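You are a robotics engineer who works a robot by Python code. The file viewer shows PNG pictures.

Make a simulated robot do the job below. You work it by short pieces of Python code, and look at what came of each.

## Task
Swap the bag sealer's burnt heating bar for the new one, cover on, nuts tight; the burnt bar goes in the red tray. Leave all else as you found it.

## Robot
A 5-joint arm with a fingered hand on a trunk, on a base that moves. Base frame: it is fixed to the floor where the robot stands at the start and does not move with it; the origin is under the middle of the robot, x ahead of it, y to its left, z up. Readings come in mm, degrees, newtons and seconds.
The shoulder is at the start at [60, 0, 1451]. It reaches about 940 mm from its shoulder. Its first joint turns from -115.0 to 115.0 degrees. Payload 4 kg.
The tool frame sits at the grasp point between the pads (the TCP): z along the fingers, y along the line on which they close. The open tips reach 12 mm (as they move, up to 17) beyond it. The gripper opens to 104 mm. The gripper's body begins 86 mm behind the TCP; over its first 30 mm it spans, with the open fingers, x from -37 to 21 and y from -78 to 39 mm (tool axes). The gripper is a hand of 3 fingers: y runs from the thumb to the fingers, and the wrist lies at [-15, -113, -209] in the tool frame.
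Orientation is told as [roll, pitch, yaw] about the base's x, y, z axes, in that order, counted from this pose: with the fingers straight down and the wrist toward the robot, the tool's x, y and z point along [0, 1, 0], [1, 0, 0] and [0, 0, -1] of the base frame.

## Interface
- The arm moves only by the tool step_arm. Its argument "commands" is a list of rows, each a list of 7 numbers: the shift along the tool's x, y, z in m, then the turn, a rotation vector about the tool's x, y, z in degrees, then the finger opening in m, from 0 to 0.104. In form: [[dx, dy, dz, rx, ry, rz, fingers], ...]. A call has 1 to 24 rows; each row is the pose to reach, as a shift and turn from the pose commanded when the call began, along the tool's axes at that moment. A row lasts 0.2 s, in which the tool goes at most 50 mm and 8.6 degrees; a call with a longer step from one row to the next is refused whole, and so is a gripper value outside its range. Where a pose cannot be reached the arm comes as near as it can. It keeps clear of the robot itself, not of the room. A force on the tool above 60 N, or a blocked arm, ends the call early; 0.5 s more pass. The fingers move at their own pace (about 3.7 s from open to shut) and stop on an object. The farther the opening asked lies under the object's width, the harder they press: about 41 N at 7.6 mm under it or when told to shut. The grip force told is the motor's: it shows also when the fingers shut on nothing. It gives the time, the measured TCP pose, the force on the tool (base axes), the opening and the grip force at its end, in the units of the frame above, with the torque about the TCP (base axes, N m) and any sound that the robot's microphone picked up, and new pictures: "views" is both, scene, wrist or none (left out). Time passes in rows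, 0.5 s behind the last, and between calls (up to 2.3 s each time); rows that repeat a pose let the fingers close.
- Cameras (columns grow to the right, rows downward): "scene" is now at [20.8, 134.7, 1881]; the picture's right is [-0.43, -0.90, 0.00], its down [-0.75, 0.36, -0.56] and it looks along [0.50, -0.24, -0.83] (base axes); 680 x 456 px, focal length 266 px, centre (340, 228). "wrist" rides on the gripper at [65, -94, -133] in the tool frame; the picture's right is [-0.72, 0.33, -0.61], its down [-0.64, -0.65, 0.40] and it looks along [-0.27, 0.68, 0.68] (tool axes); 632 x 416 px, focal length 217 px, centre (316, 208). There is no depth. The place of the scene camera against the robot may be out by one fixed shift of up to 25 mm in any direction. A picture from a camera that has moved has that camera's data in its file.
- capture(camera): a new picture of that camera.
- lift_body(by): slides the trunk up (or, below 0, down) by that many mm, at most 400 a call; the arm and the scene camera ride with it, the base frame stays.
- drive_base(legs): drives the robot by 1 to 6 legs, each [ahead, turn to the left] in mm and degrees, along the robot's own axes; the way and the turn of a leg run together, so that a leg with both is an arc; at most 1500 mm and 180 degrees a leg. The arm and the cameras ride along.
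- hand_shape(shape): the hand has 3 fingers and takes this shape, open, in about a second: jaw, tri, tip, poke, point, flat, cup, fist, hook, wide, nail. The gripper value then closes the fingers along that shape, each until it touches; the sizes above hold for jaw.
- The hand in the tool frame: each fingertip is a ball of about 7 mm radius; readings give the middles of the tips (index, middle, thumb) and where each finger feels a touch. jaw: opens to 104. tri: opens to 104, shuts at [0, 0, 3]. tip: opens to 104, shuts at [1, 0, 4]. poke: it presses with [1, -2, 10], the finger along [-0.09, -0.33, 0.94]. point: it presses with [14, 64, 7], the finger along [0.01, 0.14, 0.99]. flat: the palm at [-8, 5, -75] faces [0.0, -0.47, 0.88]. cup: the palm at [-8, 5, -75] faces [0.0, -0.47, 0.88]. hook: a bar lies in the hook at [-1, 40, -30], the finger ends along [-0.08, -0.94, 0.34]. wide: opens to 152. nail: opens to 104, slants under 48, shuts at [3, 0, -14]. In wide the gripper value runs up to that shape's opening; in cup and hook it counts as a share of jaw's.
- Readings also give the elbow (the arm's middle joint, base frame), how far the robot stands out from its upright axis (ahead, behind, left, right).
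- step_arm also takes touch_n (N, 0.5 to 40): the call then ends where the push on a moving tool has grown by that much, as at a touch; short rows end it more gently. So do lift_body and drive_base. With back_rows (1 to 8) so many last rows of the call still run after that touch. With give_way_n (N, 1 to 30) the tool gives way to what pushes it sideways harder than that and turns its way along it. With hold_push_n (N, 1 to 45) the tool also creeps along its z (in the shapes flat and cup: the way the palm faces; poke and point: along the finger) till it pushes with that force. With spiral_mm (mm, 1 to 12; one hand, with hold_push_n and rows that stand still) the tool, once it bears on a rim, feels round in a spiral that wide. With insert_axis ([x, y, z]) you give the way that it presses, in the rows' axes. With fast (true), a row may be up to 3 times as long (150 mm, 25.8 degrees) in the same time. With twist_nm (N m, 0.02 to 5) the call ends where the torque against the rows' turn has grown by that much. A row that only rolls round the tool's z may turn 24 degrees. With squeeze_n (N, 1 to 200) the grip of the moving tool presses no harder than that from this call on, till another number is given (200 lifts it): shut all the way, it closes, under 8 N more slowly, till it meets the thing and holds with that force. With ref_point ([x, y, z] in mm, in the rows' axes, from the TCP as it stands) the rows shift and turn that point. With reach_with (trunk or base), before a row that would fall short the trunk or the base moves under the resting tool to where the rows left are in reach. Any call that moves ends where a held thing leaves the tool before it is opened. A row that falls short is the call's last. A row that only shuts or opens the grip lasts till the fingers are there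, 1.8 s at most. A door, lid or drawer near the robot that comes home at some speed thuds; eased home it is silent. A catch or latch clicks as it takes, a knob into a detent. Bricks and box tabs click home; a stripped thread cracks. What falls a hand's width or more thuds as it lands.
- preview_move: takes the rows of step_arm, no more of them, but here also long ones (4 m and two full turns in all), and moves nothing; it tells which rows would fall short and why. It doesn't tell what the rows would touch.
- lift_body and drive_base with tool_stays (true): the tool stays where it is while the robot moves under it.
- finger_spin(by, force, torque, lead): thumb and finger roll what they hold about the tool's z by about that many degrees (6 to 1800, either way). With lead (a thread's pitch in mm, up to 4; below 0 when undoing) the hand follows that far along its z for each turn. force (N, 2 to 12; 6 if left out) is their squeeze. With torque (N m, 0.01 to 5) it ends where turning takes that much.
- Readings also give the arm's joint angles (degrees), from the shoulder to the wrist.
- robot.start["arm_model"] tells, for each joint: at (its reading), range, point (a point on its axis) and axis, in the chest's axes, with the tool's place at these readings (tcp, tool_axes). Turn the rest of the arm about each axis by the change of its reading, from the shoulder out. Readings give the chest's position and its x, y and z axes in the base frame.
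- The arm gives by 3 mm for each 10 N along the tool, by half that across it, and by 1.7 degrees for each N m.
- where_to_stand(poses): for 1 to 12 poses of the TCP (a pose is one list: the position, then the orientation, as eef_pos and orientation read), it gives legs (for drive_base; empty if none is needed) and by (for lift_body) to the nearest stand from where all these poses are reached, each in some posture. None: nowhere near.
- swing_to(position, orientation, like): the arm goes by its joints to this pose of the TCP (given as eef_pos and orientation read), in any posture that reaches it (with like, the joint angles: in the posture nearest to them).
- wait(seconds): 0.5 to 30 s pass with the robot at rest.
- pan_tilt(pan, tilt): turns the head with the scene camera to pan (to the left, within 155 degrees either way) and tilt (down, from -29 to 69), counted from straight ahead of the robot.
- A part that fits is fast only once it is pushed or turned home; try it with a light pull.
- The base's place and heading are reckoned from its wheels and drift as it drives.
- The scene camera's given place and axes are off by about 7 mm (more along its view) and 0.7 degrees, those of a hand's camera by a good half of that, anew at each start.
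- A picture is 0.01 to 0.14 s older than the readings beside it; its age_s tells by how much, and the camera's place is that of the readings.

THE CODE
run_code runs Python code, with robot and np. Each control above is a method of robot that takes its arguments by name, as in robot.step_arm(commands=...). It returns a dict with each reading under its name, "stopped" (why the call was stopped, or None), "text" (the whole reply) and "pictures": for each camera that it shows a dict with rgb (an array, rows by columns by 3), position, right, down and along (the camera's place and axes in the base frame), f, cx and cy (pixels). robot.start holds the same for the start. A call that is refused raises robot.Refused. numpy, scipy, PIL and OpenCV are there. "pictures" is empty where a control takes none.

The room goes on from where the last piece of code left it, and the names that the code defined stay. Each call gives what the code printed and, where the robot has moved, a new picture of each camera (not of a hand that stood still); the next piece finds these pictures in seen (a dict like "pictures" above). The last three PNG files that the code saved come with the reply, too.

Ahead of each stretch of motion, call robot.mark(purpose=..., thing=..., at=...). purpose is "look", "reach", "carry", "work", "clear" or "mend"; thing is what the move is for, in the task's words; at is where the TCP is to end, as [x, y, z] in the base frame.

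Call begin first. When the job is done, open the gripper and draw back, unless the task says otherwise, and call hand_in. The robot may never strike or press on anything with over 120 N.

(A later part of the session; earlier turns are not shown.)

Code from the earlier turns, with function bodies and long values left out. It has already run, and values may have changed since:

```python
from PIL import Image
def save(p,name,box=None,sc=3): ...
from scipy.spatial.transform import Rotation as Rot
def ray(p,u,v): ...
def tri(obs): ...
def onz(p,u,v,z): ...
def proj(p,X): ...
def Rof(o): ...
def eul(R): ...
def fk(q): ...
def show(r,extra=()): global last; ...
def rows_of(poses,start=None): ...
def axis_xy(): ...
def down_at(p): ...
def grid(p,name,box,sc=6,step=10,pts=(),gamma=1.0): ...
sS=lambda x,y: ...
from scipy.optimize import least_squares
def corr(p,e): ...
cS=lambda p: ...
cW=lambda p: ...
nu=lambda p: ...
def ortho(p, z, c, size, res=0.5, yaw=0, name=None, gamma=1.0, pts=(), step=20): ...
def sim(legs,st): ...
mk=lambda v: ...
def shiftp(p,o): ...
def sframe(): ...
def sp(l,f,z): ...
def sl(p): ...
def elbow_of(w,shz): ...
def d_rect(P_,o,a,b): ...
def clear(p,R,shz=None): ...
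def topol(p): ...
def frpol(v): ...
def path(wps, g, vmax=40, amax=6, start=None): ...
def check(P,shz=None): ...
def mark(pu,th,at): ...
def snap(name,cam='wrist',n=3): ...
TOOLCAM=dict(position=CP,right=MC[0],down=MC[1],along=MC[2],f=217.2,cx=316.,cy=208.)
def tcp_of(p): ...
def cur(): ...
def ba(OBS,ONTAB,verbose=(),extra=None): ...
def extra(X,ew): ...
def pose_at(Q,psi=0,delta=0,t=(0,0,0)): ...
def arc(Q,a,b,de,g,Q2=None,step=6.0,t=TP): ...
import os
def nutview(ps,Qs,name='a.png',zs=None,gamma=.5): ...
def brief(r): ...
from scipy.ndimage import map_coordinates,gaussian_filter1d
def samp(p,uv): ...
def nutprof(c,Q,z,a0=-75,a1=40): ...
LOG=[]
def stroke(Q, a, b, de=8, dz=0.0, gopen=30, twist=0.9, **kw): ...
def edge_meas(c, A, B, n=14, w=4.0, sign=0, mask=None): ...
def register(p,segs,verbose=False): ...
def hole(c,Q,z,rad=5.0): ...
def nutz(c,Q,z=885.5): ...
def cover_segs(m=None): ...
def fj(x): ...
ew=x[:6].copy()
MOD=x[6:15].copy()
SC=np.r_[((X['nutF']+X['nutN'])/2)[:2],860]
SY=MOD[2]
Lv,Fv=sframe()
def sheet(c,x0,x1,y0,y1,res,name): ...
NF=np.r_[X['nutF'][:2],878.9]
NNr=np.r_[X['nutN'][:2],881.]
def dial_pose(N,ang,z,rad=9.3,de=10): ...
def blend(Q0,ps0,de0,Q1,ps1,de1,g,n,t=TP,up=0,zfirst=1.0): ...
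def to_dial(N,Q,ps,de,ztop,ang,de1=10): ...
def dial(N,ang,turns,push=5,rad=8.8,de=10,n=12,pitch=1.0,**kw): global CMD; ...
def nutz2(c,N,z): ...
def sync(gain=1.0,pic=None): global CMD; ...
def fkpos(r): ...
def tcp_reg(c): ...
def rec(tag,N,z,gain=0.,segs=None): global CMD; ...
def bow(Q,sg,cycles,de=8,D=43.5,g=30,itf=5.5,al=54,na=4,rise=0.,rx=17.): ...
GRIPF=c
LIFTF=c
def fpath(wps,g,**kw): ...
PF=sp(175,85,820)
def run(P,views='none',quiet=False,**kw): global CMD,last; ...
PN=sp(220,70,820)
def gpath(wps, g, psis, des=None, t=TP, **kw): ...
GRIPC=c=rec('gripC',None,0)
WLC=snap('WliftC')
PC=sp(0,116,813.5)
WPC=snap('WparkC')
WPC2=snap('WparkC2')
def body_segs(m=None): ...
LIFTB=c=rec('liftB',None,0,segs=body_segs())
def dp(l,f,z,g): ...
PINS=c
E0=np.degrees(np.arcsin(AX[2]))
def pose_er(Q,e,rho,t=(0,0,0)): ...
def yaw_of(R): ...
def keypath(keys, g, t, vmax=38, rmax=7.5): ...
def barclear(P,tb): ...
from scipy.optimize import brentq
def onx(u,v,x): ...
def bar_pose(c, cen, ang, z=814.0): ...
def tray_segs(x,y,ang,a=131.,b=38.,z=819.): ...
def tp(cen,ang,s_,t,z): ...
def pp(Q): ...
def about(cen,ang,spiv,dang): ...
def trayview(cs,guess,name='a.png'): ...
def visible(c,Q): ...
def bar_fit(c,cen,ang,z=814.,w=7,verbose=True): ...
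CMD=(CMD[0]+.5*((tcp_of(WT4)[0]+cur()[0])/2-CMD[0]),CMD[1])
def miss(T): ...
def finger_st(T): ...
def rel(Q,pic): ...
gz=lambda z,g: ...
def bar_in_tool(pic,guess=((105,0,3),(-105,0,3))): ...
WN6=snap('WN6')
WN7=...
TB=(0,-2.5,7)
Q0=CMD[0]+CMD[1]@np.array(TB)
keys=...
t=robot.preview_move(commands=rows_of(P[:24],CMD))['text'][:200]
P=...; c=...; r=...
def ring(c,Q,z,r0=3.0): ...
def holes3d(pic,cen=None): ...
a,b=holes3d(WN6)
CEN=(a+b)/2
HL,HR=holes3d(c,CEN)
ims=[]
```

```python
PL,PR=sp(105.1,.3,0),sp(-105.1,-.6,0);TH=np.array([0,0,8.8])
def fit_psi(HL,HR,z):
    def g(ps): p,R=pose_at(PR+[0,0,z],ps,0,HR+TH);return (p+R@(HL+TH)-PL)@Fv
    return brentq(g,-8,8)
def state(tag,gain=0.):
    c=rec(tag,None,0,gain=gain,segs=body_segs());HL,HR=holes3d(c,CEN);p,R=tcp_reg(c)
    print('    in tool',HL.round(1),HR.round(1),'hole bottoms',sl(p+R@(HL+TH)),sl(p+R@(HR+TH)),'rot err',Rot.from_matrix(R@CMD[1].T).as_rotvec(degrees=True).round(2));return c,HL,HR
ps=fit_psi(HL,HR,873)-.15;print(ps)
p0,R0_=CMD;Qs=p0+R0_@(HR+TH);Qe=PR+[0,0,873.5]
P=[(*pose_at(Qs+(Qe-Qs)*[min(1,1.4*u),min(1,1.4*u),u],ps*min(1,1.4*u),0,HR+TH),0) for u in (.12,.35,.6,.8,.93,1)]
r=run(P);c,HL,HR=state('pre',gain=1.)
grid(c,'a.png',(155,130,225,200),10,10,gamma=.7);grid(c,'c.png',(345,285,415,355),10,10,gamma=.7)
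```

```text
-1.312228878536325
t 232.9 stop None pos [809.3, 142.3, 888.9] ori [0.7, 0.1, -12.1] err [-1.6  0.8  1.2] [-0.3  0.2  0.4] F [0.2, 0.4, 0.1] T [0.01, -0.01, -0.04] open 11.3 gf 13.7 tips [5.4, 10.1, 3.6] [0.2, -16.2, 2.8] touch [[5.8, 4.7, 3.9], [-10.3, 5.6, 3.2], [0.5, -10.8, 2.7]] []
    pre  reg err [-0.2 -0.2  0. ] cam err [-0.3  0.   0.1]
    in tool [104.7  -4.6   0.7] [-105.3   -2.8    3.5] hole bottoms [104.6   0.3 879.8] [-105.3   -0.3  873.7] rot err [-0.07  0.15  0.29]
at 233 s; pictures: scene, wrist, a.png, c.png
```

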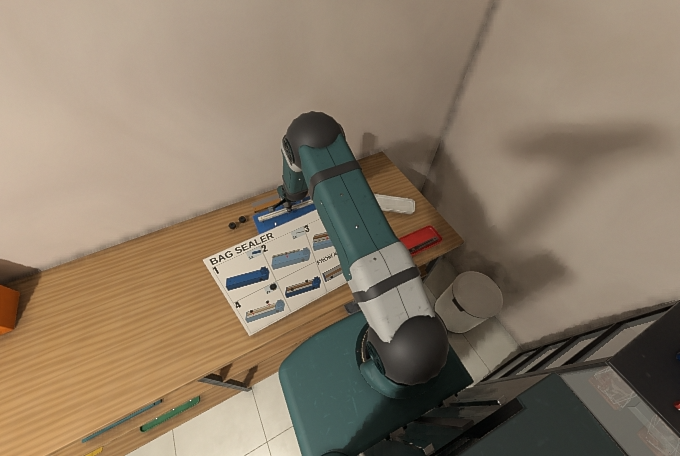

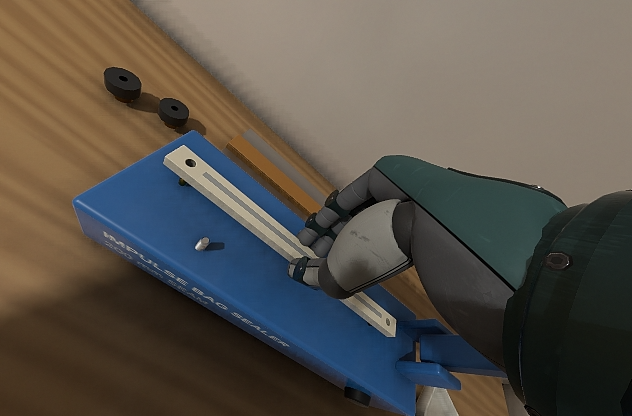

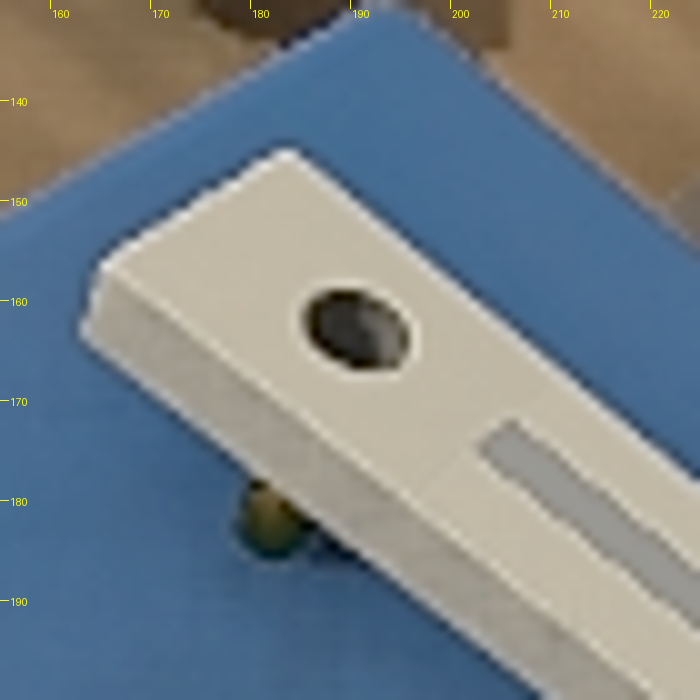

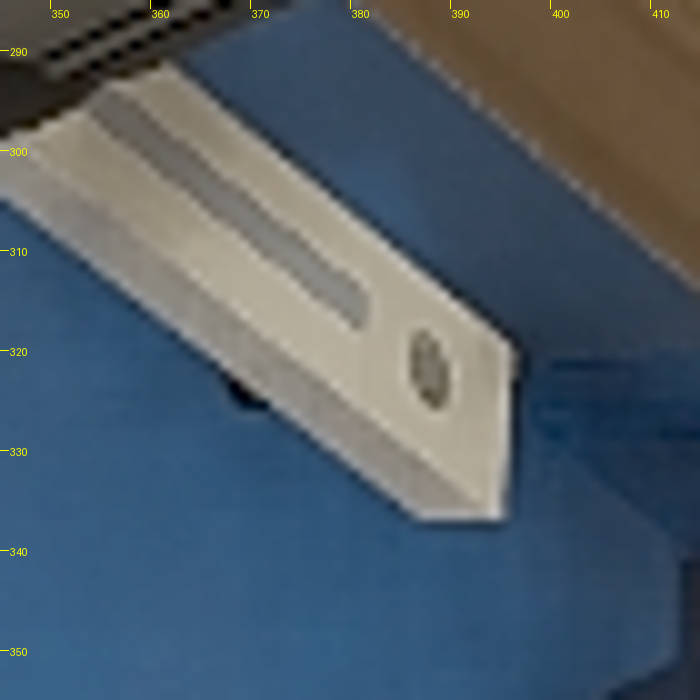

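```python
p0,R0_=CMD;p0=p0+.35*Lv-.15*Fv
r=run([(p0-[0,0,d],R0_,0) for d in (1,2.5,4,5.5,7,8)],touch_n=4);c,HL,HR=state('half',gain=.5)
grid(c,'a.png',(155,130,225,200),10,10,gamma=.7);grid(c,'c.png',(345,285,415,355),10,10,gamma=.7)
```

```text
t 234.4 stop None pos [809.8, 141.9, 880.5] ori [0.8, 0.1, -12.1] err [-0.9  0.2  0.8] [-0.2  0.1  0.4] F [1.0, 0.1, -0.5] T [0.01, 0.02, 0.01] open 11.3 gf 13.5 tips [5.4, 10.1, 3.6] [0.2, -16.2, 2.8] touch [[5.8, 4.8, 4.6], [-9.8, 4.6, 2.5], [0.0, -10.7, 2.9]] []
    half  reg err [-0.6  0.5  0.2] cam err [-0.2  0.9  1.6]
    in tool [104.7  -3.6   2.9] [-105.3   -3.7    1.2] hole bottoms [105.4   0.2 869.9] [-104.6   -1.9  868.1] rot err [-0.    0.17  0.34]
at 234 s; pictures: scene, wrist, a.png, c.png
```

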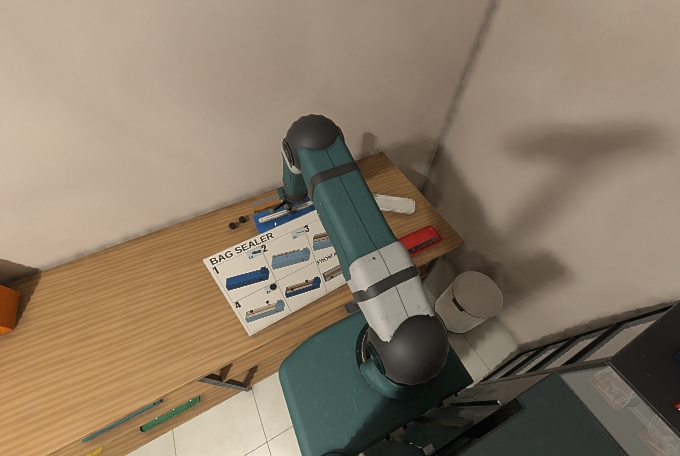

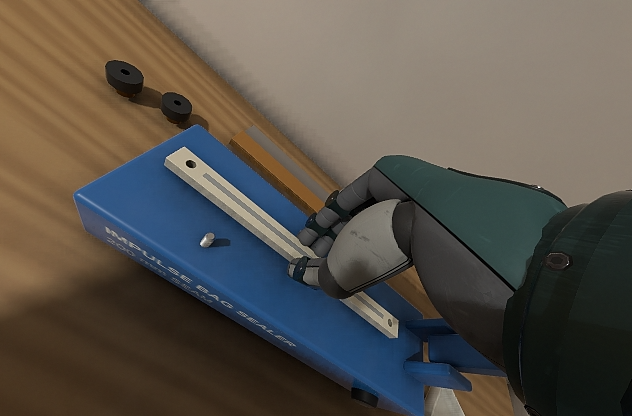

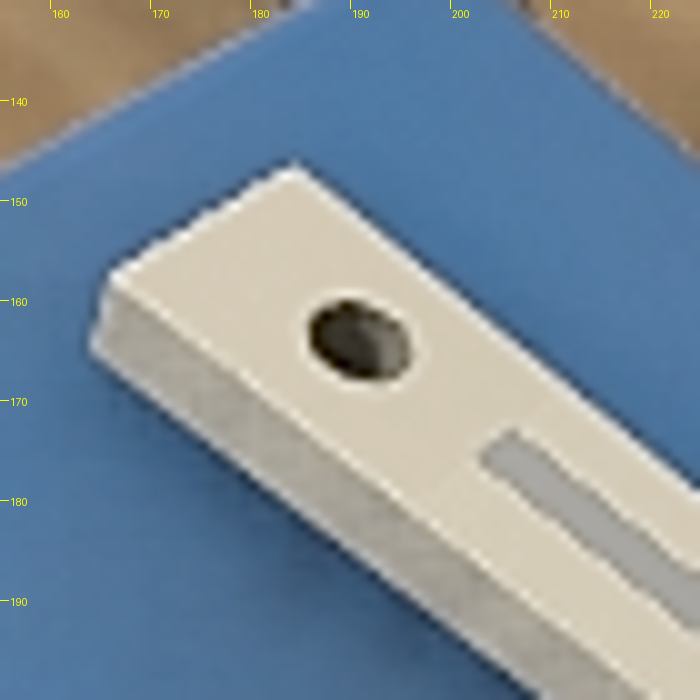

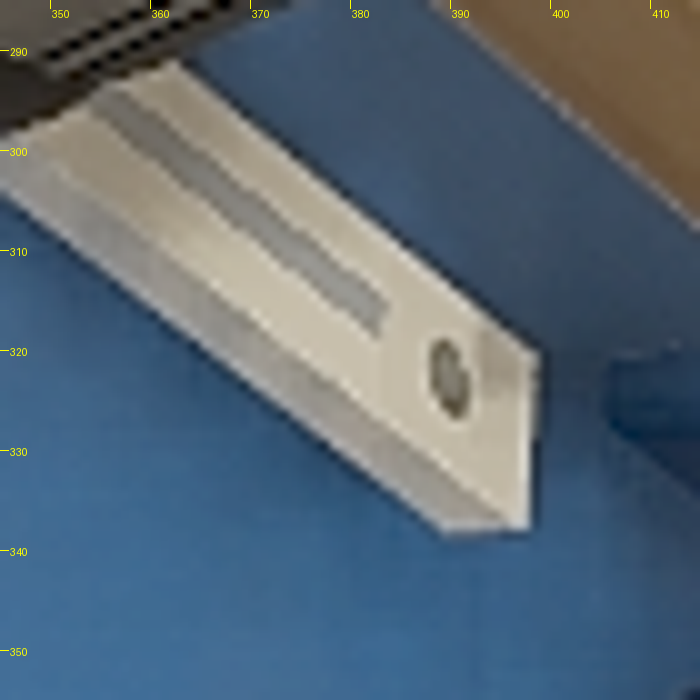

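```python
p1=p0-[0,0,8]+.5*Fv-.2*Lv
mark('work','new heating bar',p1-[0,0,8])
r=run([(p1-[0,0,d],R0_,0) for d in (0,1,2,3.5,5,6.5,7.5,8.3)],touch_n=7);c,HL,HR=state('down')
ortho(c,869.3,SC,(290,110),.22,SY,'b.png',gamma=.8,step=10,pts=[PL,PR])
```

```text
t 236.4 stop None pos [810.1, 141.6, 871.9] ori [0.8, 0.0, -12.0] err [-1.   0.2  0.5] [-0.2  0.   0.5] F [-0.9, -0.7, -0.2] T [0.01, -0.04, 0.02] open 11.4 gf 14.2 tips [5.4, 10.1, 3.6] [0.2, -16.2, 2.8] touch [[5.1, 5.5, 4.3], [-9.4, 5.1, 3.4], [0.0, -11.3, 3.2]] []
    down  reg err [-0.1  0.2  0.6] cam err [ 0.9  1.2 -1. ]
    in tool [104.6  -4.5   3.3] [-105.4   -2.9    1. ] hole bottoms [104.9   0.4 861.7] [-105.1    0.   860.5] rot err [0.   0.12 0.36]
at 236 s; pictures: scene, wrist, b.png
```

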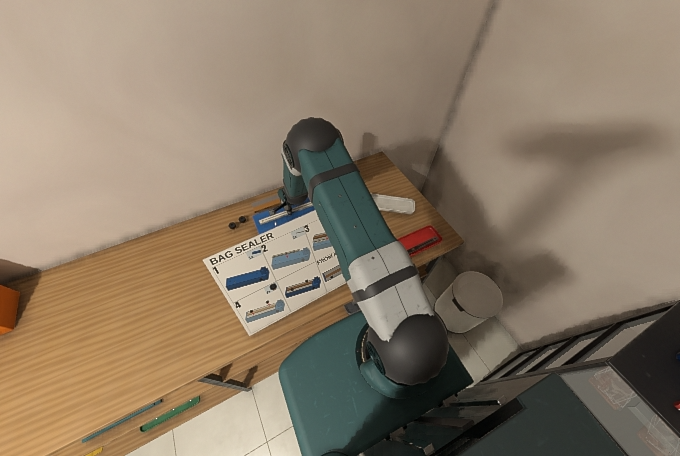

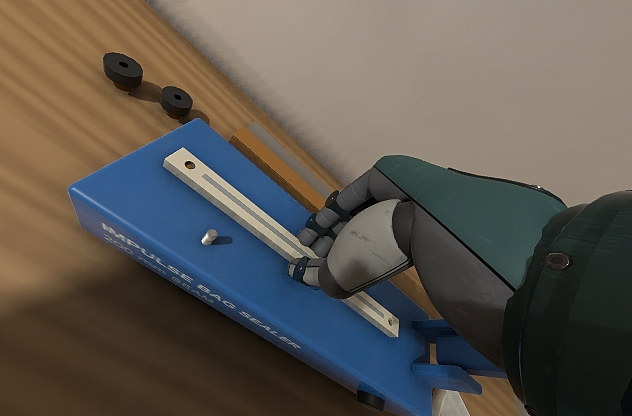

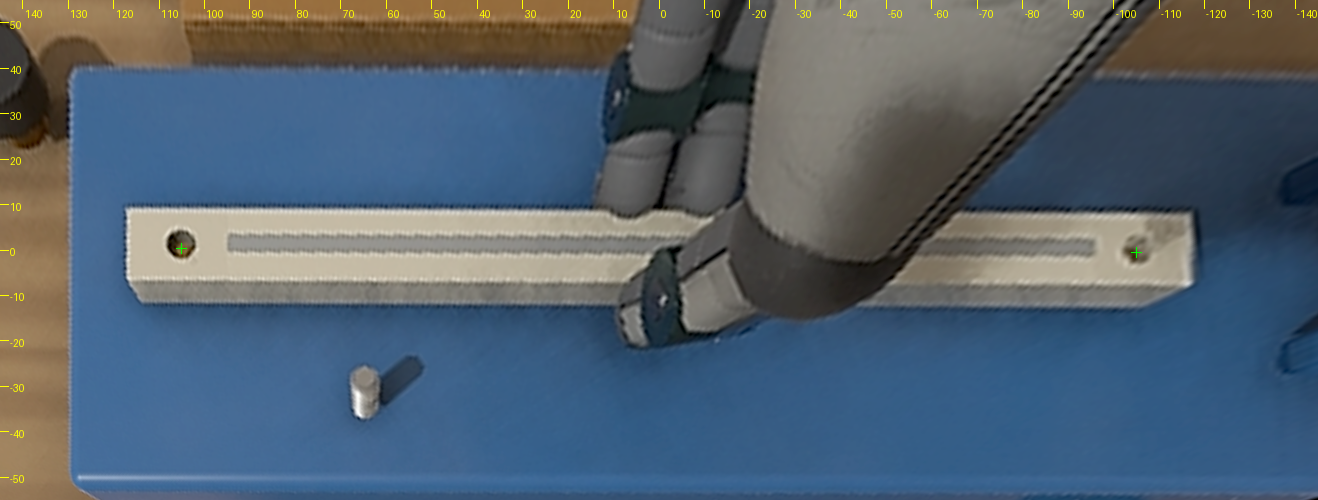

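```python
r=run([(p1-[0,0,d],R0_,0) for d in (9.3,10.3,11,11)]);print(r['text'][-250:]);c,HL,HR=state('pressed')
mark('clear','new heating bar',p1+[0,0,20])
r=run([(p1-[0,0,9.2],R0_,0),(p1-[0,0,8.8],R0_,26),(p1-[0,0,8.8],R0_,26),(p1-[0,0,8]-2*Fv,R0_,26),(p1-[0,0,3]-3*Fv,R0_,26),(p1+[0,0,7]-3*Fv,R0_,26)])
c=rec('released',None,0,gain=.6,segs=body_segs())
print([(sl(ring(c,sp(l,0,0),869.3)[0])) for l in (105,-105)])
co=register([p for t,p in LOG if t=='overB'][0],body_segs());ims=[]
for cc in (co,c):
    ortho(cc,869.3,SC,(290,60),.22,SY,'/tmp/t.png',gamma=.7,step=10);ims.append(np.array(Image.open('/tmp/t.png')))
os.remove('/tmp/t.png');Image.fromarray(np.vstack(ims)).save('a.png')
```

```text
t 237.3 stop None pos [810.2, 141.2, 871.6] ori [0.8, -0.1, -12.1] err [-0.9 -0.2  2.9] [-0.2 -0.1  0.4] F [-0.9, -0.7, 7.1] T [0.04, -0.02, 0.0] open 11.4 gf 14.6 tips [5.3, 9.5, 4.4] [0.2, -16.2, 2.8] touch [[6.9, 6.8, 6.0], [-10.6, 5.5, 2.9], [1.7, -11.4, 4.1]] []
.0, 211.0]
robot x, y, heading: [134.6, 260.1, -12.7]
stands out: [735.0, 286.0, 326.0, 326.0]
chest position: [134.8, 258.4, 1266.4]
chest axes: [[0.9757, -0.2193, 0.0006], [0.2193, 0.9757, 0.0], [-0.0006, 0.0001, 1.0]]
head pan, tilt: [-25.4, 56.1]
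    pressed  reg err [-0.1 -0.1  3.2] cam err [ 0.2 -0.1  2.5]
    in tool [104.4  -1.8   2.1] [-105.5   -2.8    0.6] hole bottoms [104.4   3.3 862.7] [-105.6    0.1  860.6] rot err [-0.03 -0.13  0.32]
t 239.6 stop None pos [807.9, 142.6, 887.0] ori [0.7, 0.1, -12.0] err [-0.3  0.6  0.3] [-0.3  0.2  0.5] F [0.7, 0.8, -0.4] T [-0.01, 0.02, -0.01] open 23.7 gf 0.0 tips [6.2, 20.0, 3.6] [-0.2, -19.4, 2.5] touch None []
    released  reg err [ 0.4 -0.  -0. ] cam err [-0.1  0.4 -0.5]
[array([105. ,   0.3, 869.3]), array([-105.2,   -0.4,  869.3])]
at 240 s; pictures: scene, wrist, a.png
```

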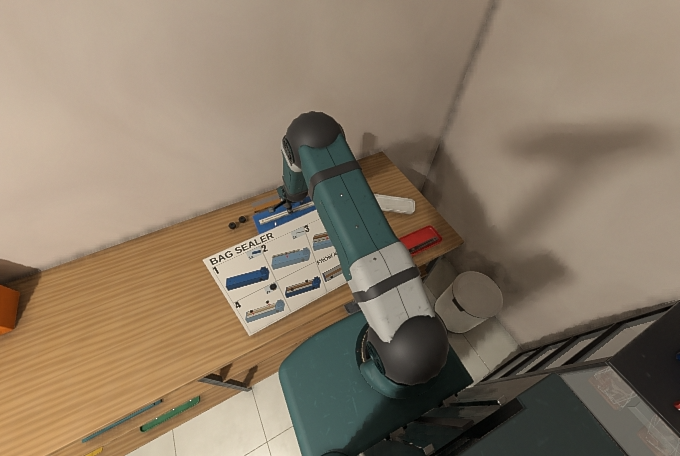

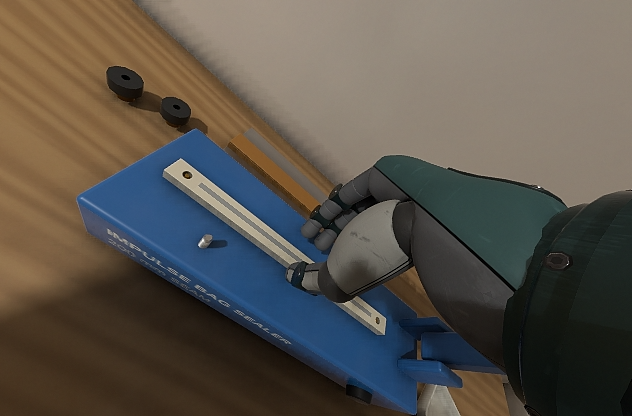

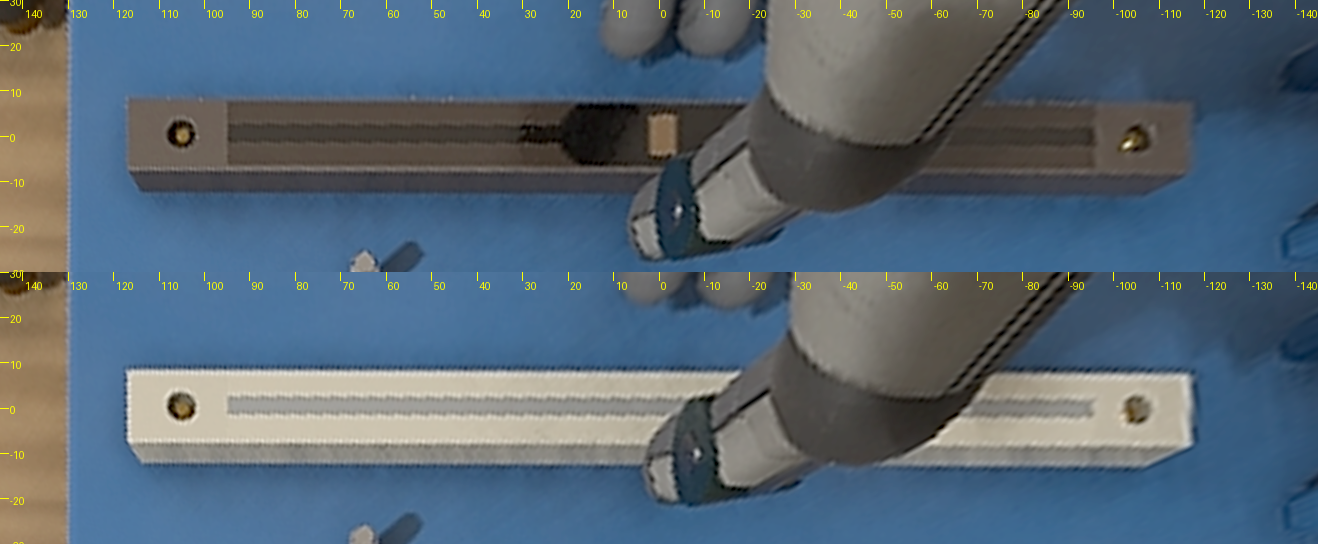

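```python
def cover_rel(pic,dz=0.,verbose=True):
    # TCP pose that would put the seen cover in its mounted place
    c0=dict(GRIPC);c0['rgb']=pic['rgb'];c0['position']=GRIPC['position']+[0,0,dz];e=np.zeros(6)
    segs=cover_segs()+[(sp(122.4,46.1,862.5),sp(30,46.1,862.5),8)]
    for w in (6,3,2.):
        c=corr(c0,e);M=[m for A,B,n in segs for m in edge_meas(c,A,B,n,w)]
        Pw,uv,nm=[np.array([m[i] for m in M]) for i in range(3)]
        o=least_squares(lambda e:np.r_[((proj(corr(c0,e),Pw)-uv)*nm).sum(1)/.3,e[:3]/8,e[3:]/2],e,loss='soft_l1');e=o.x
    c=corr(c0,e);p,R=tcp_reg(c)
    if verbose: print('   cover rel: tcp',sl(p),eul(R).round(2),'n',len(M),'med',np.median(abs(o.fun[:-6])*.3).round(2))
    return p,R,c
for k,pic,dz in (('grip',GRIPC,0),('lift',WLC,0),('park',WPC,0),('after',WPC2,40)): print(k,end='');cover_rel(pic,dz)
P=gpath([sp(0,12,900),sp(0,100,898),sp(0,116,865),sp(0,116,828)],36,[ps,0,0],vmax=28);check(P)
mark('reach','cover',PC);r=run(P);WC1=snap('WC1');p,R,_=cover_rel(WC1,18)
```

```text
grip   cover rel: tcp [  0.4   1.3 874.2] [ -0.04   0.18 -10.77] n 73 med 0.1
lift   cover rel: tcp [  0.4   1.3 874.4] [ -0.05  -0.38 -11.32] n 73 med 0.1
park   cover rel: tcp [  0.1   1.1 874.5] [  0.18   0.23 -11.23] n 69 med 0.1
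after   cover rel: tcp [ -0.6  -1.6 914.7] [  0.28   0.42 -10.74] n 67 med 0.08
8 rows; min clearance sheet/lever/wall [50. 94. 14.]
t 241.7 stop None pos [919.9, 119.6, 830.9] ori [0.1, -0.1, -11.1] err [-0.9  0.5 -1.1] [ 0.1 -0.1 -0. ] F [0.9, 0.4, 0.8] T [-0.02, -0.03, 0.03] open 35.9 gf 0.0 tips [6.5, 24.4, 4.5] [-1.6, -25.8, 2.8] touch None []
   cover rel: tcp [ -0.1  -2.5 890.8] [  0.24   0.26 -11.06] n 68 med 0.08
at 242 s; pictures: scene, wrist
```

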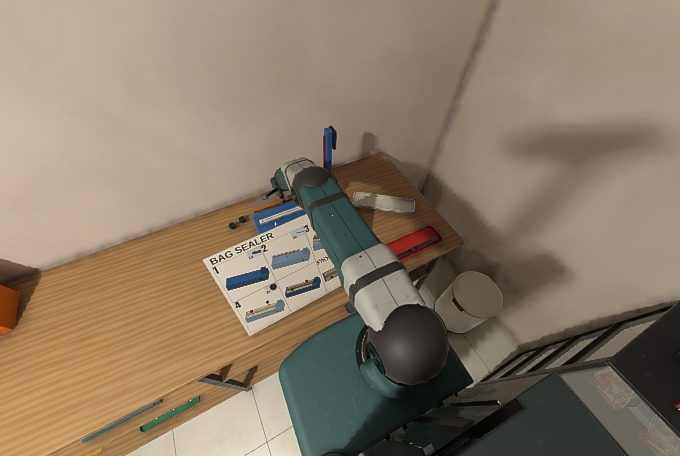

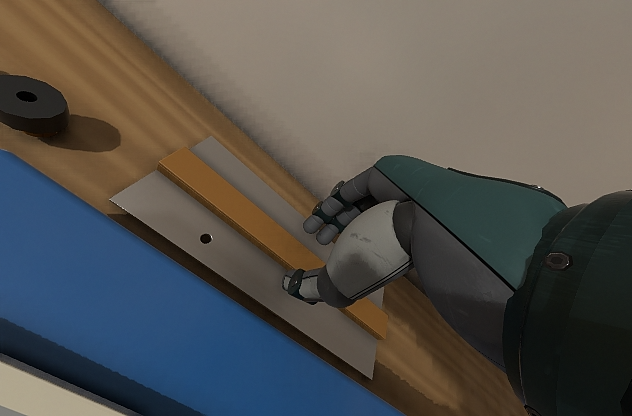

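```python
p0=CMD[0];G=p0+3.2*Fv+.3*Lv;RG=down_at(G)
r=run([(p0+(G-p0)*u-[0,0,d],RG,36) for u,d in ((.4,2),(.8,6),(1,10),(1,13),(1,15),(1,16.2),(1,16.9))],touch_n=4);WC2=snap('WC2');p,R,_=cover_rel(WC2)
G=CMD[0]-[0,0,np.clip(p[2]-874.0,0,2)]
r=run([(G,RG,36)]+[(G,RG,0)]*4,squeeze_n=18);WC3=snap('WC3');p,R,_=cover_rel(WC3)
if r['grasp_force']>12 and p[2]<875.2:
    mark('carry','cover',sp(.4,1.3,874.2))
    P=fpath([G+[0,0,45],sp(0,105,898),sp(0,20,906),sp(.4,1.3,898)],0,vmax=22);check(P);r=run(P)
    WC4=snap('WC4');p,R,_=cover_rel(WC4)
```

```text
t 243.9 stop None pos [922.3, 119.2, 815.8] ori [0.2, -0.1, -11.1] err [-1.7  0.5  0.7] [ 0.2 -0.1 -0.1] F [0.9, 0.4, 1.7] T [-0.02, -0.01, -0.02] open 36.7 gf 0.0 tips [6.5, 24.4, 4.5] [0.3, -25.4, 3.0] touch [[9.4, 26.7, 12.1], [-6.9, 23.4, 11.5], [4.4, -28.8, 11.8]] []
   cover rel: tcp [  0.7  -0.6 874.6] [  0.18   0.08 -11.07] n 70 med 0.11
t 245.8 stop None pos [922.6, 119.6, 815.5] ori [0.2, -0.1, -11.1] err [-1.4  0.9  1. ] [ 0.2 -0.1 -0.1] F [0.89, -0.1, 2.29] T [0.01, 0.01, 0.0] open 20.0 gf 17.7 tips [5.9, 15.1, 3.4] [-0.1, -18.3, 2.0] touch [[6.2, 11.5, 4.0], [-10.9, 10.2, 3.0], [0.6, -14.9, 3.9]] []
   cover rel: tcp [  0.8   1.3 874.3] [  0.44   0.36 -10.88] n 68 med 0.09
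10 rows; min clearance sheet/lever/wall [41. 94. 11.]
t 248.4 stop None pos [807.4, 144.0, 897.1] ori [-0.1, 0.2, -10.8] err [-1.1  1.5 -0.9] [-0.1  0.2  0.1] F [0.5, 1.0, -1.9] T [-0.02, -0.03, -0.01] open 19.7 gf 17.9 tips [5.9, 15.1, 3.4] [0.0, -17.3, 2.3] touch [[6.3, 11.2, 3.2], [-11.2, 10.6, 3.7], [-0.4, -12.6, 3.0]] []
   cover rel: tcp [  1.1   1.6 874.3] [ -0.37   0.14 -10.74] n 74 med 0.11
at 248 s; pictures: scene, wrist
```

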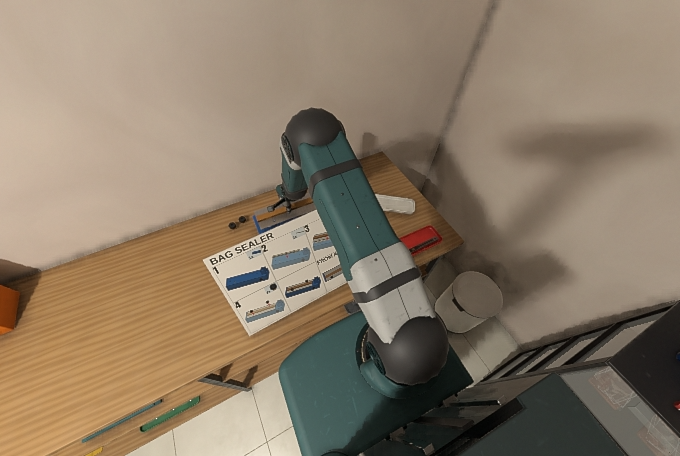

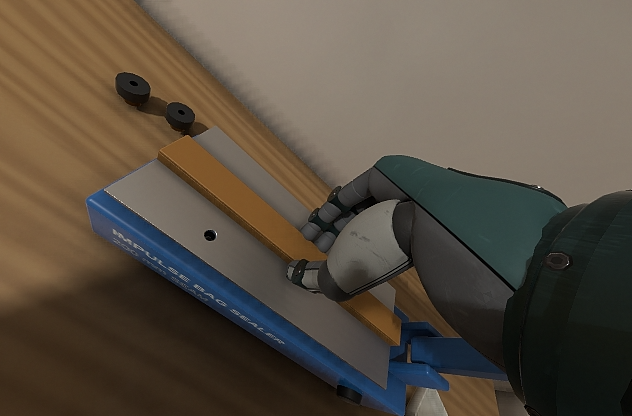

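```python
refs=[register(p,cover_segs()) for t,p in LOG if t in('overC','overC2','atC','gripC')]
PKN=[]
for g in (PF,PN):
    hs=np.array([hole(cc,g,823.) for cc in refs]);print(hs.round(2).tolist());PKN.append(np.r_[hs.mean(0),823.])
def register2(p):
    c0=cW(p);e=np.zeros(6);segs=body_segs()[2:]
    for w in (4,2.):
        c=corr(c0,e);M=[m for A,B,n in segs for m in edge_meas(c,A,B,n,w)]
        Pw,uv,nm=[np.array([m[i] for m in M]) for i in range(3)]
        U=np.array([proj(c,np.r_[hole(c,g,823.),823.]) for g in PKN])
        o=least_squares(lambda e:np.r_[((proj(corr(c0,e),Pw)-uv)*nm).sum(1)/.4,((proj(corr(c0,e),np.array(PKN))-U)/.15).ravel(),e[:3]/1.0,e[3:]/.1],e,loss='soft_l1');e=o.x
    return corr(c0,e)
for t,p_ in LOG:
    if t in('overC','overC2','atC'): print(t,(tcp_reg(register2(p_))[0]-tcp_reg(register(p_,cover_segs()))[0]).round(2))
    if t in('released','overB'): print(t,(tcp_reg(register2(p_))[0]-tcp_reg(register(p_,body_segs()))[0]).round(2))
def cover_state(pic):
    pt,Rt,_=cover_rel(pic);pn,Rn=tcp_reg(register2(pic));out=[pn+Rn@Rt.T@(np.r_[N[:2],861]-pt)-np.r_[N[:2],861] for N in (NNr,NF)]
    print('   holes off (l,f,z)',[np.round([d@Lv,d@Fv,d[2]],1) for d in out],'tcp',sl(pn),'cmd',sl(CMD[0]));return np.mean(out,0)
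d=cover_state(WC4)
p0,R0_=CMD;G=p0-[d[0],d[1],0]
r=run([(G-[0,0,k],R0_,0) for k in (1,3,5,d[2]-16)]);WC5=snap('WC5');d=cover_state(WC5)
grid(WC5,'a.png',(185,215,235,265),14,5,gamma=.6)
```

```text
[[925.87, 299.22], [925.58, 298.95], [925.69, 299.15], [925.62, 299.27]]
[[921.66, 344.16], [921.45, 344.01], [921.61, 344.22], [921.48, 344.42]]
overC [ 0.25  0.09 -0.2 ]
overC2 [0.1  0.32 0.03]
atC [ 0.03 -0.03  0.16]
overB [ 0.17  0.63 -0.5 ]
released [ 0.14  0.52 -0.22]
   cover rel: tcp [  1.1   1.6 874.3] [ -0.37   0.14 -10.74] n 74 med 0.11
   holes off (l,f,z) [array([ 1.1, -0.9, 22.3]), array([ 1. , -1. , 21.6])] tcp [  2.1   0.6 896.2] cmd [  0.4   1.3 898. ]
t 249.7 stop None pos [808.1, 141.9, 891.0] ori [-0.1, 0.2, -10.9] err [-1.2  0.7 -1.1] [-0.1  0.2  0. ] F [-0.3, 0.2, -1.5] T [0.02, -0.02, 0.01] open 19.7 gf 17.8 tips [5.9, 15.1, 3.4] [0.0, -17.3, 2.3] touch [[5.8, 10.8, 2.6], [-10.0, 11.3, 3.3], [0.3, -13.1, 3.1]] []
   cover rel: tcp [  1.4   1.6 874.2] [ -0.49   0.08 -10.77] n 74 med 0.11
   holes off (l,f,z) [array([-1.3, -0. , 16.9]), array([-1.5, -0.4, 16.2])] tcp [ -0.    1.4 890.7] cmd [ -0.6   2.3 892.1]
at 250 s; pictures: scene, wrist, a.png
```

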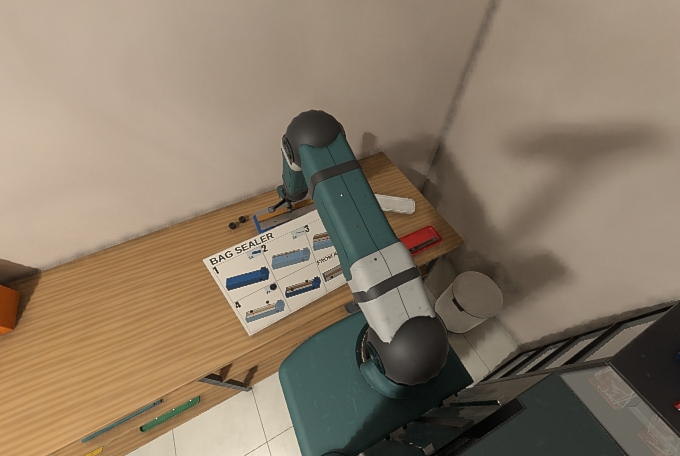

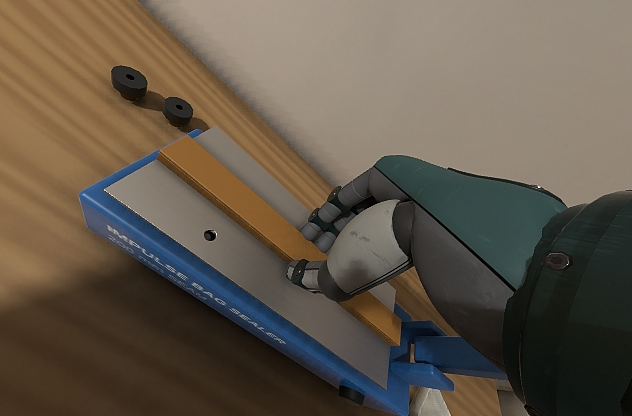

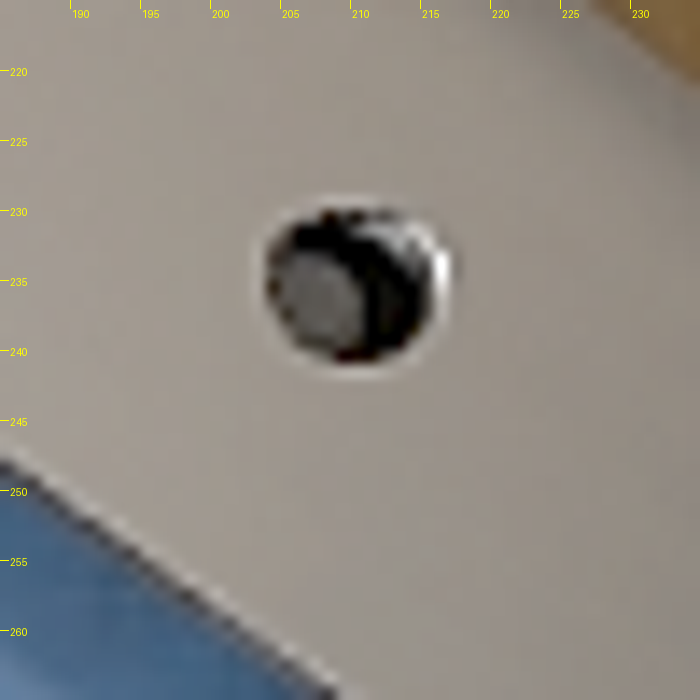

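```python
p0=CMD[0];G=p0-.85*np.array([d[0],d[1],0])
r=run([(G-[0,0,k],R0_,0) for k in (0,1,2.2,3.5,5,7,9.5,12,14,15.5,16.7,17.7)],touch_n=5);WC6=snap('WC6');d=cover_state(WC6)
```

```text
t 252.4 stop None pos [808.1, 141.6, 875.2] ori [-0.1, 0.1, -10.8] err [-1.6 -0.8  0.8] [-0.1  0.1  0.1] F [0.3, 1.9, -0.1] T [-0.03, -0.04, 0.02] open 19.4 gf 18.2 tips [5.9, 15.1, 3.4] [-0.6, -18.3, 2.2] touch [[6.1, 11.0, 3.6], [-10.2, 11.4, 5.3], [0.5, -13.7, 1.7]] []
   cover rel: tcp [  0.8   1.3 874.4] [ -0.02   0.21 -11.47] n 73 med 0.11
   holes off (l,f,z) [array([-0.8, -0.5, -0.2]), array([-0.1,  0.8,  0.2])] tcp [  0.3   1.3 874.4] cmd [  0.5   2.5 874.4]
at 252 s; pictures: scene, wrist
```

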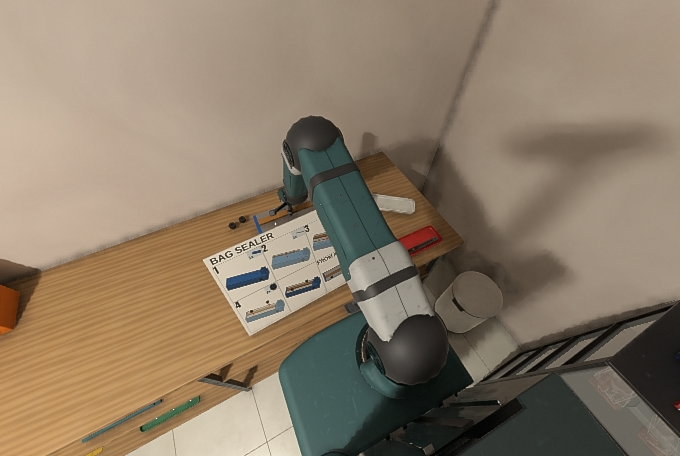

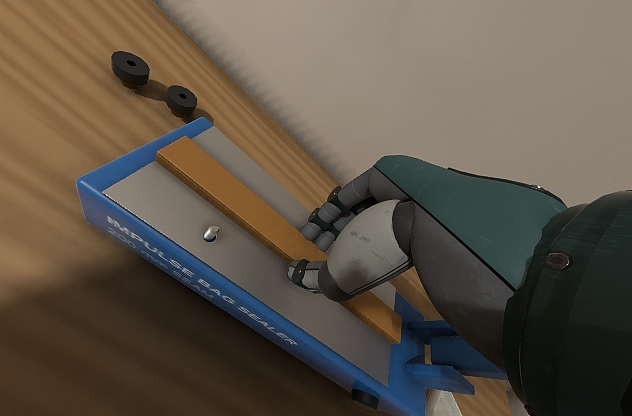

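```python
p0=CMD[0]+.3*Lv-.3*Fv
mark('work','cover',p0-[0,0,1.8]);r=run([(p0-[0,0,1],R0_,0),(p0-[0,0,1.8],R0_,0)])
mark('clear','cover',sp(0,0,905))
r=run([(p0,R0_,0),(p0,R0_,36),(p0,R0_,36)]+[(p0+[0,0,k],R0_,g) for k,g in ((5,36),(17,45),(31,60))]);last=robot.hand_shape(shape='tip')
c=rec('coverOn',None,0,gain=.7,segs=body_segs())
MOD0=MOD.copy()
M=[(i,(P_-A)@(B-A)/((B-A)@(B-A)),u,nm) for i,(A,B,n) in enumerate(cover_segs()) for P_,u,nm in edge_meas(c,A,B,n,3.)]
def mm(x): m=MOD0.copy();m[:3]+=x[:3];m[5]+=x[3];m[8]+=x[3];return m
def f(x):
    S_=cover_segs(mm(x));return [(proj(c,S_[i][0]+t*(S_[i][1]-S_[i][0]))-u)@nm for i,t,u,nm in M]
x=least_squares(f,np.zeros(4),loss='soft_l1',f_scale=.3).x;print('cover shift x,y,yaw,z',x.round(2))
x=least_squares(lambda y:f(np.r_[y,0]),np.zeros(3),loss='soft_l1',f_scale=.3).x;MOD=mm(np.r_[x,0]);print(x.round(2))
```

```text
t 252.9 stop None pos [808.1, 141.6, 875.0] ori [0.0, -0.1, -10.8] err [-1.3 -1.1  2.4] [-0.  -0.1  0.1] F [1.1, -0.3, 4.8] T [-0.04, -0.06, -0.01] open 19.4 gf 17.9 tips [5.9, 15.1, 3.4] [-0.6, -18.3, 2.2] touch [[6.3, 12.0, 4.0], [-9.2, 11.9, 6.3], [0.4, -14.0, 3.0]] []
t 255.2 stop None pos [808.3, 143.9, 905.0] ori [0.0, 0.0, -10.8] err [-1.1  1.2 -0.4] [0.  0.  0.1] F [0.4, 0.3, 0.5] T [0.02, 0.04, -0.01] open 56.1 gf 0.0 tips [6.6, 36.8, 3.9] [0.6, -37.0, 3.2] touch None []
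    coverOn  reg err [-0.1  1.1 -1.4] cam err [ 0.1  1.8 -0.1]
cover shift x,y,yaw,z [ 1.17 -0.19  0.08 -0.68]
[ 0.95 -0.25  0.08]
at 257 s; pictures: scene, wrist
```

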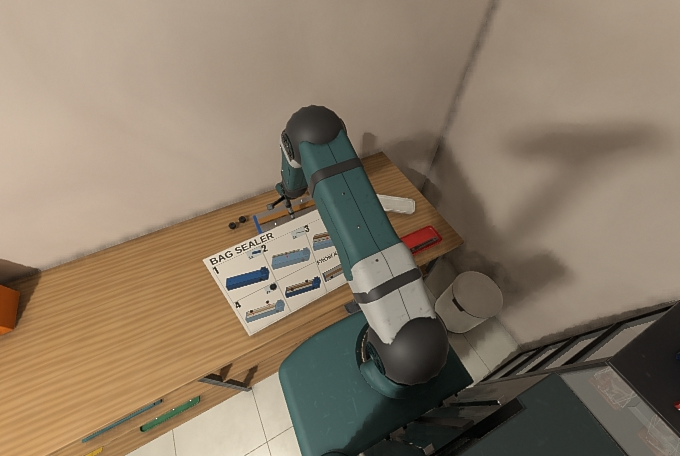

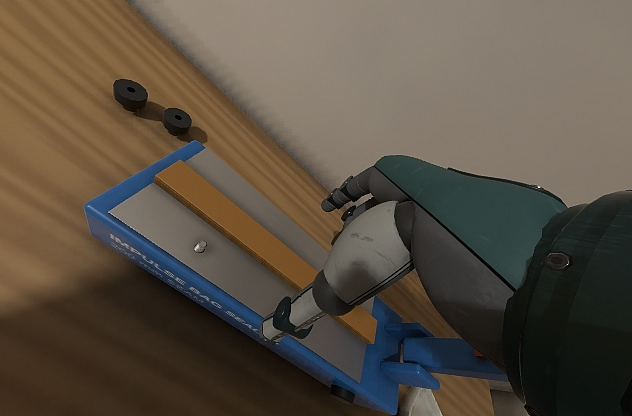

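```python
pic=LOG[-1][1];c0=cW(pic);MOD=MOD0.copy()
Mb=[m for A,B,n in body_segs() for m in edge_meas(c,A,B,n,2.5)];Pw,uv,nm_=[np.array([m[i] for m in Mb]) for i in range(3)]
U=np.array([proj(c,np.r_[hole(c,g,823.),823.]) for g in PKN])
def f(x):
    cc=corr(c0,x[:6]);S_=cover_segs(mm(np.r_[x[6:9],0]))
    return np.r_[np.array([(proj(cc,S_[i][0]+t*(S_[i][1]-S_[i][0]))-u)@nm for i,t,u,nm in M])/.4,((proj(cc,Pw)-uv)*nm_).sum(1)/.4,((proj(cc,np.array(PKN))-U)/.15).ravel(),x[:3],x[3:6]/.1]
o=least_squares(f,np.zeros(9),loss='soft_l1');print(o.x.round(2),np.median(abs(o.fun)));MOD=mm(np.r_[o.x[6:],0])
T=np.r_[PKN[0][:2]-[0,1],843]
P=fpath([sp(40,15,915),sp(155,75,905),sp(177,85,870),T],36,vmax=32);check(P);mark('reach','far nut',np.r_[T[:2],819.3]);r=run(P)
def nut_in_tool(pic,z):
    cc=corr(TOOLCAM,ew);cc['rgb']=pic['rgb'];return hole(cc,(0,0),z)
Wq=snap('Wq1');print(nut_in_tool(Wq,20.),tcp_of(Wq)[0],hole(cW(Wq),T,822.8),'ref',nut_in_tool(GRIPF,-3.3),nut_in_tool(LIFTF,-3.3))
```

```text
[ 0.33  1.48  0.36  0.04  0.06  0.15  0.78 -0.39 -0.01] 0.4333060999803308
9 rows; min clearance sheet/lever/wall [ 55. 113.  42.]
t 259.2 stop None pos [925.1, 299.2, 842.2] ori [-0.2, 0.1, 3.1] err [-0.6  1.1 -0.8] [-0.2  0.1  0.2] F [0.6, -0.6, 0.1] T [0.0, 0.02, 0.02] open 34.8 gf 0.1 tips [-0.4, 25.5, 3.4] [0.3, -25.5, 3.1] touch None []
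[-1.01878516 -0.48304036] [925.862306   298.93853642 842.05281869] [924.92877371 298.13169844] ref [0.08007334 0.17612225] [0.18515423 0.10223609]
at 259 s; pictures: scene, wrist
```

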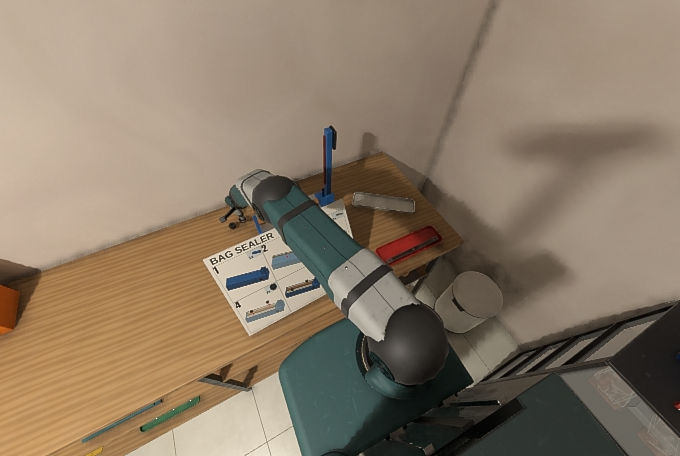

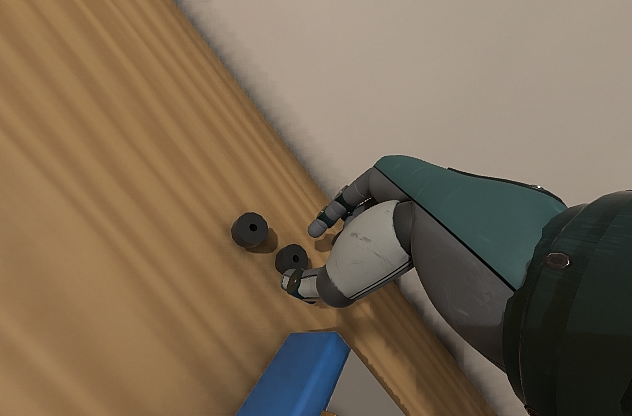

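```python
def pick_nut(dxy,zg):
    G=CMD[0]+CMD[1]@np.array([*dxy,0]);z0=G[2];Rg=down_at(G)
    run([(np.r_[G[:2],z0+(zg-z0)*u],Rg,g) for u,g in ((.12,34),(.38,34),(.66,34),(.88,30),(1,30),(1,30))])
    W=snap('Wq');d=nut_in_tool(W,-2.5);print('nut in tool',d,tcp_of(W)[0])
    G=CMD[0]+CMD[1]@np.array([*(d*(abs(d)>.7)*.7),0])
    r=run([(G,Rg,30)]+[(G,Rg,0)]*3,squeeze_n=9);W=snap('Wq');print('nut in tool',nut_in_tool(W,-2.5));return W
W=pick_nut((-.6,-.6),820.8)
def cmp(pics,name='a.png'):
    ims=[]
    for p_ in pics: grid(p_,'/tmp/t.png',(280,225,330,275),9,10,gamma=.5);ims.append(np.array(Image.open('/tmp/t.png')))
    os.remove('/tmp/t.png');Image.fromarray(np.hstack(ims)).save(name)
if 19<last['opening']<24:
    T=np.r_[NF[:2],905];mark('carry','far nut',np.r_[NF[:2],886.5])
    P=fpath([CMD[0]+[0,0,50],sp(150,78,912),sp(-45,36,920),T],0,vmax=32);check(P);r=run(P)
    c=rec('overSF',None,0,gain=.9);print(nut_in_tool(c,-2.5));cmp([LIFTF,W,c])
```

```text
t 260.7 stop None pos [922.4, 297.4, 821.6] ori [-0.2, 0.1, 3.1] err [-2.7 -0.1  0.8] [-0.2  0.1  0.3] F [-0.4, 0.0, -1.0] T [-0.01, -0.04, 0.02] open 30.6 gf 0.2 tips [0.4, 22.6, 4.2] [0.1, -23.0, 2.5] touch None []
nut in tool [ 0.85366227 -0.31047346] [923.36965589 297.15320614 820.18781845]
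t 262.2 stop None pos [922.4, 297.4, 821.5] ori [-0.2, 0.1, 3.1] err [-2.7 -0.7  0.7] [-0.2  0.1  0.3] F [0.21, 0.09, -0.38] T [0.0, 0.0, 0.03] open 20.1 gf 9.1 tips [0.0, 15.5, 4.1] [-0.4, -18.9, 2.9] touch [[0.0, 11.8, 3.7], None, [-0.7, -13.0, 3.1]] []
nut in tool [ 0.75170863 -1.39082462]
12 rows; min clearance sheet/lever/wall [47. 37. 43.]
t 265.1 stop None pos [822.5, 71.3, 904.3] ori [-0.1, -0.1, -16.6] err [-2.  -0.8 -0.7] [-0.1 -0.1  0.1] F [0.5, 0.5, -0.4] T [0.02, -0.02, 0.0] open 20.1 gf 8.9 tips [0.0, 15.5, 4.1] [-0.4, -18.9, 2.9] touch [[0.3, 12.6, 3.7], None, [0.1, -13.4, 3.2]] []
    overSF  reg err [-1.3 -0.3 -0.9] cam err [-0.9  0.1 -1.1]
[ 0.77049346 -1.40737315]
at 265 s; pictures: scene, wrist, a.png
```

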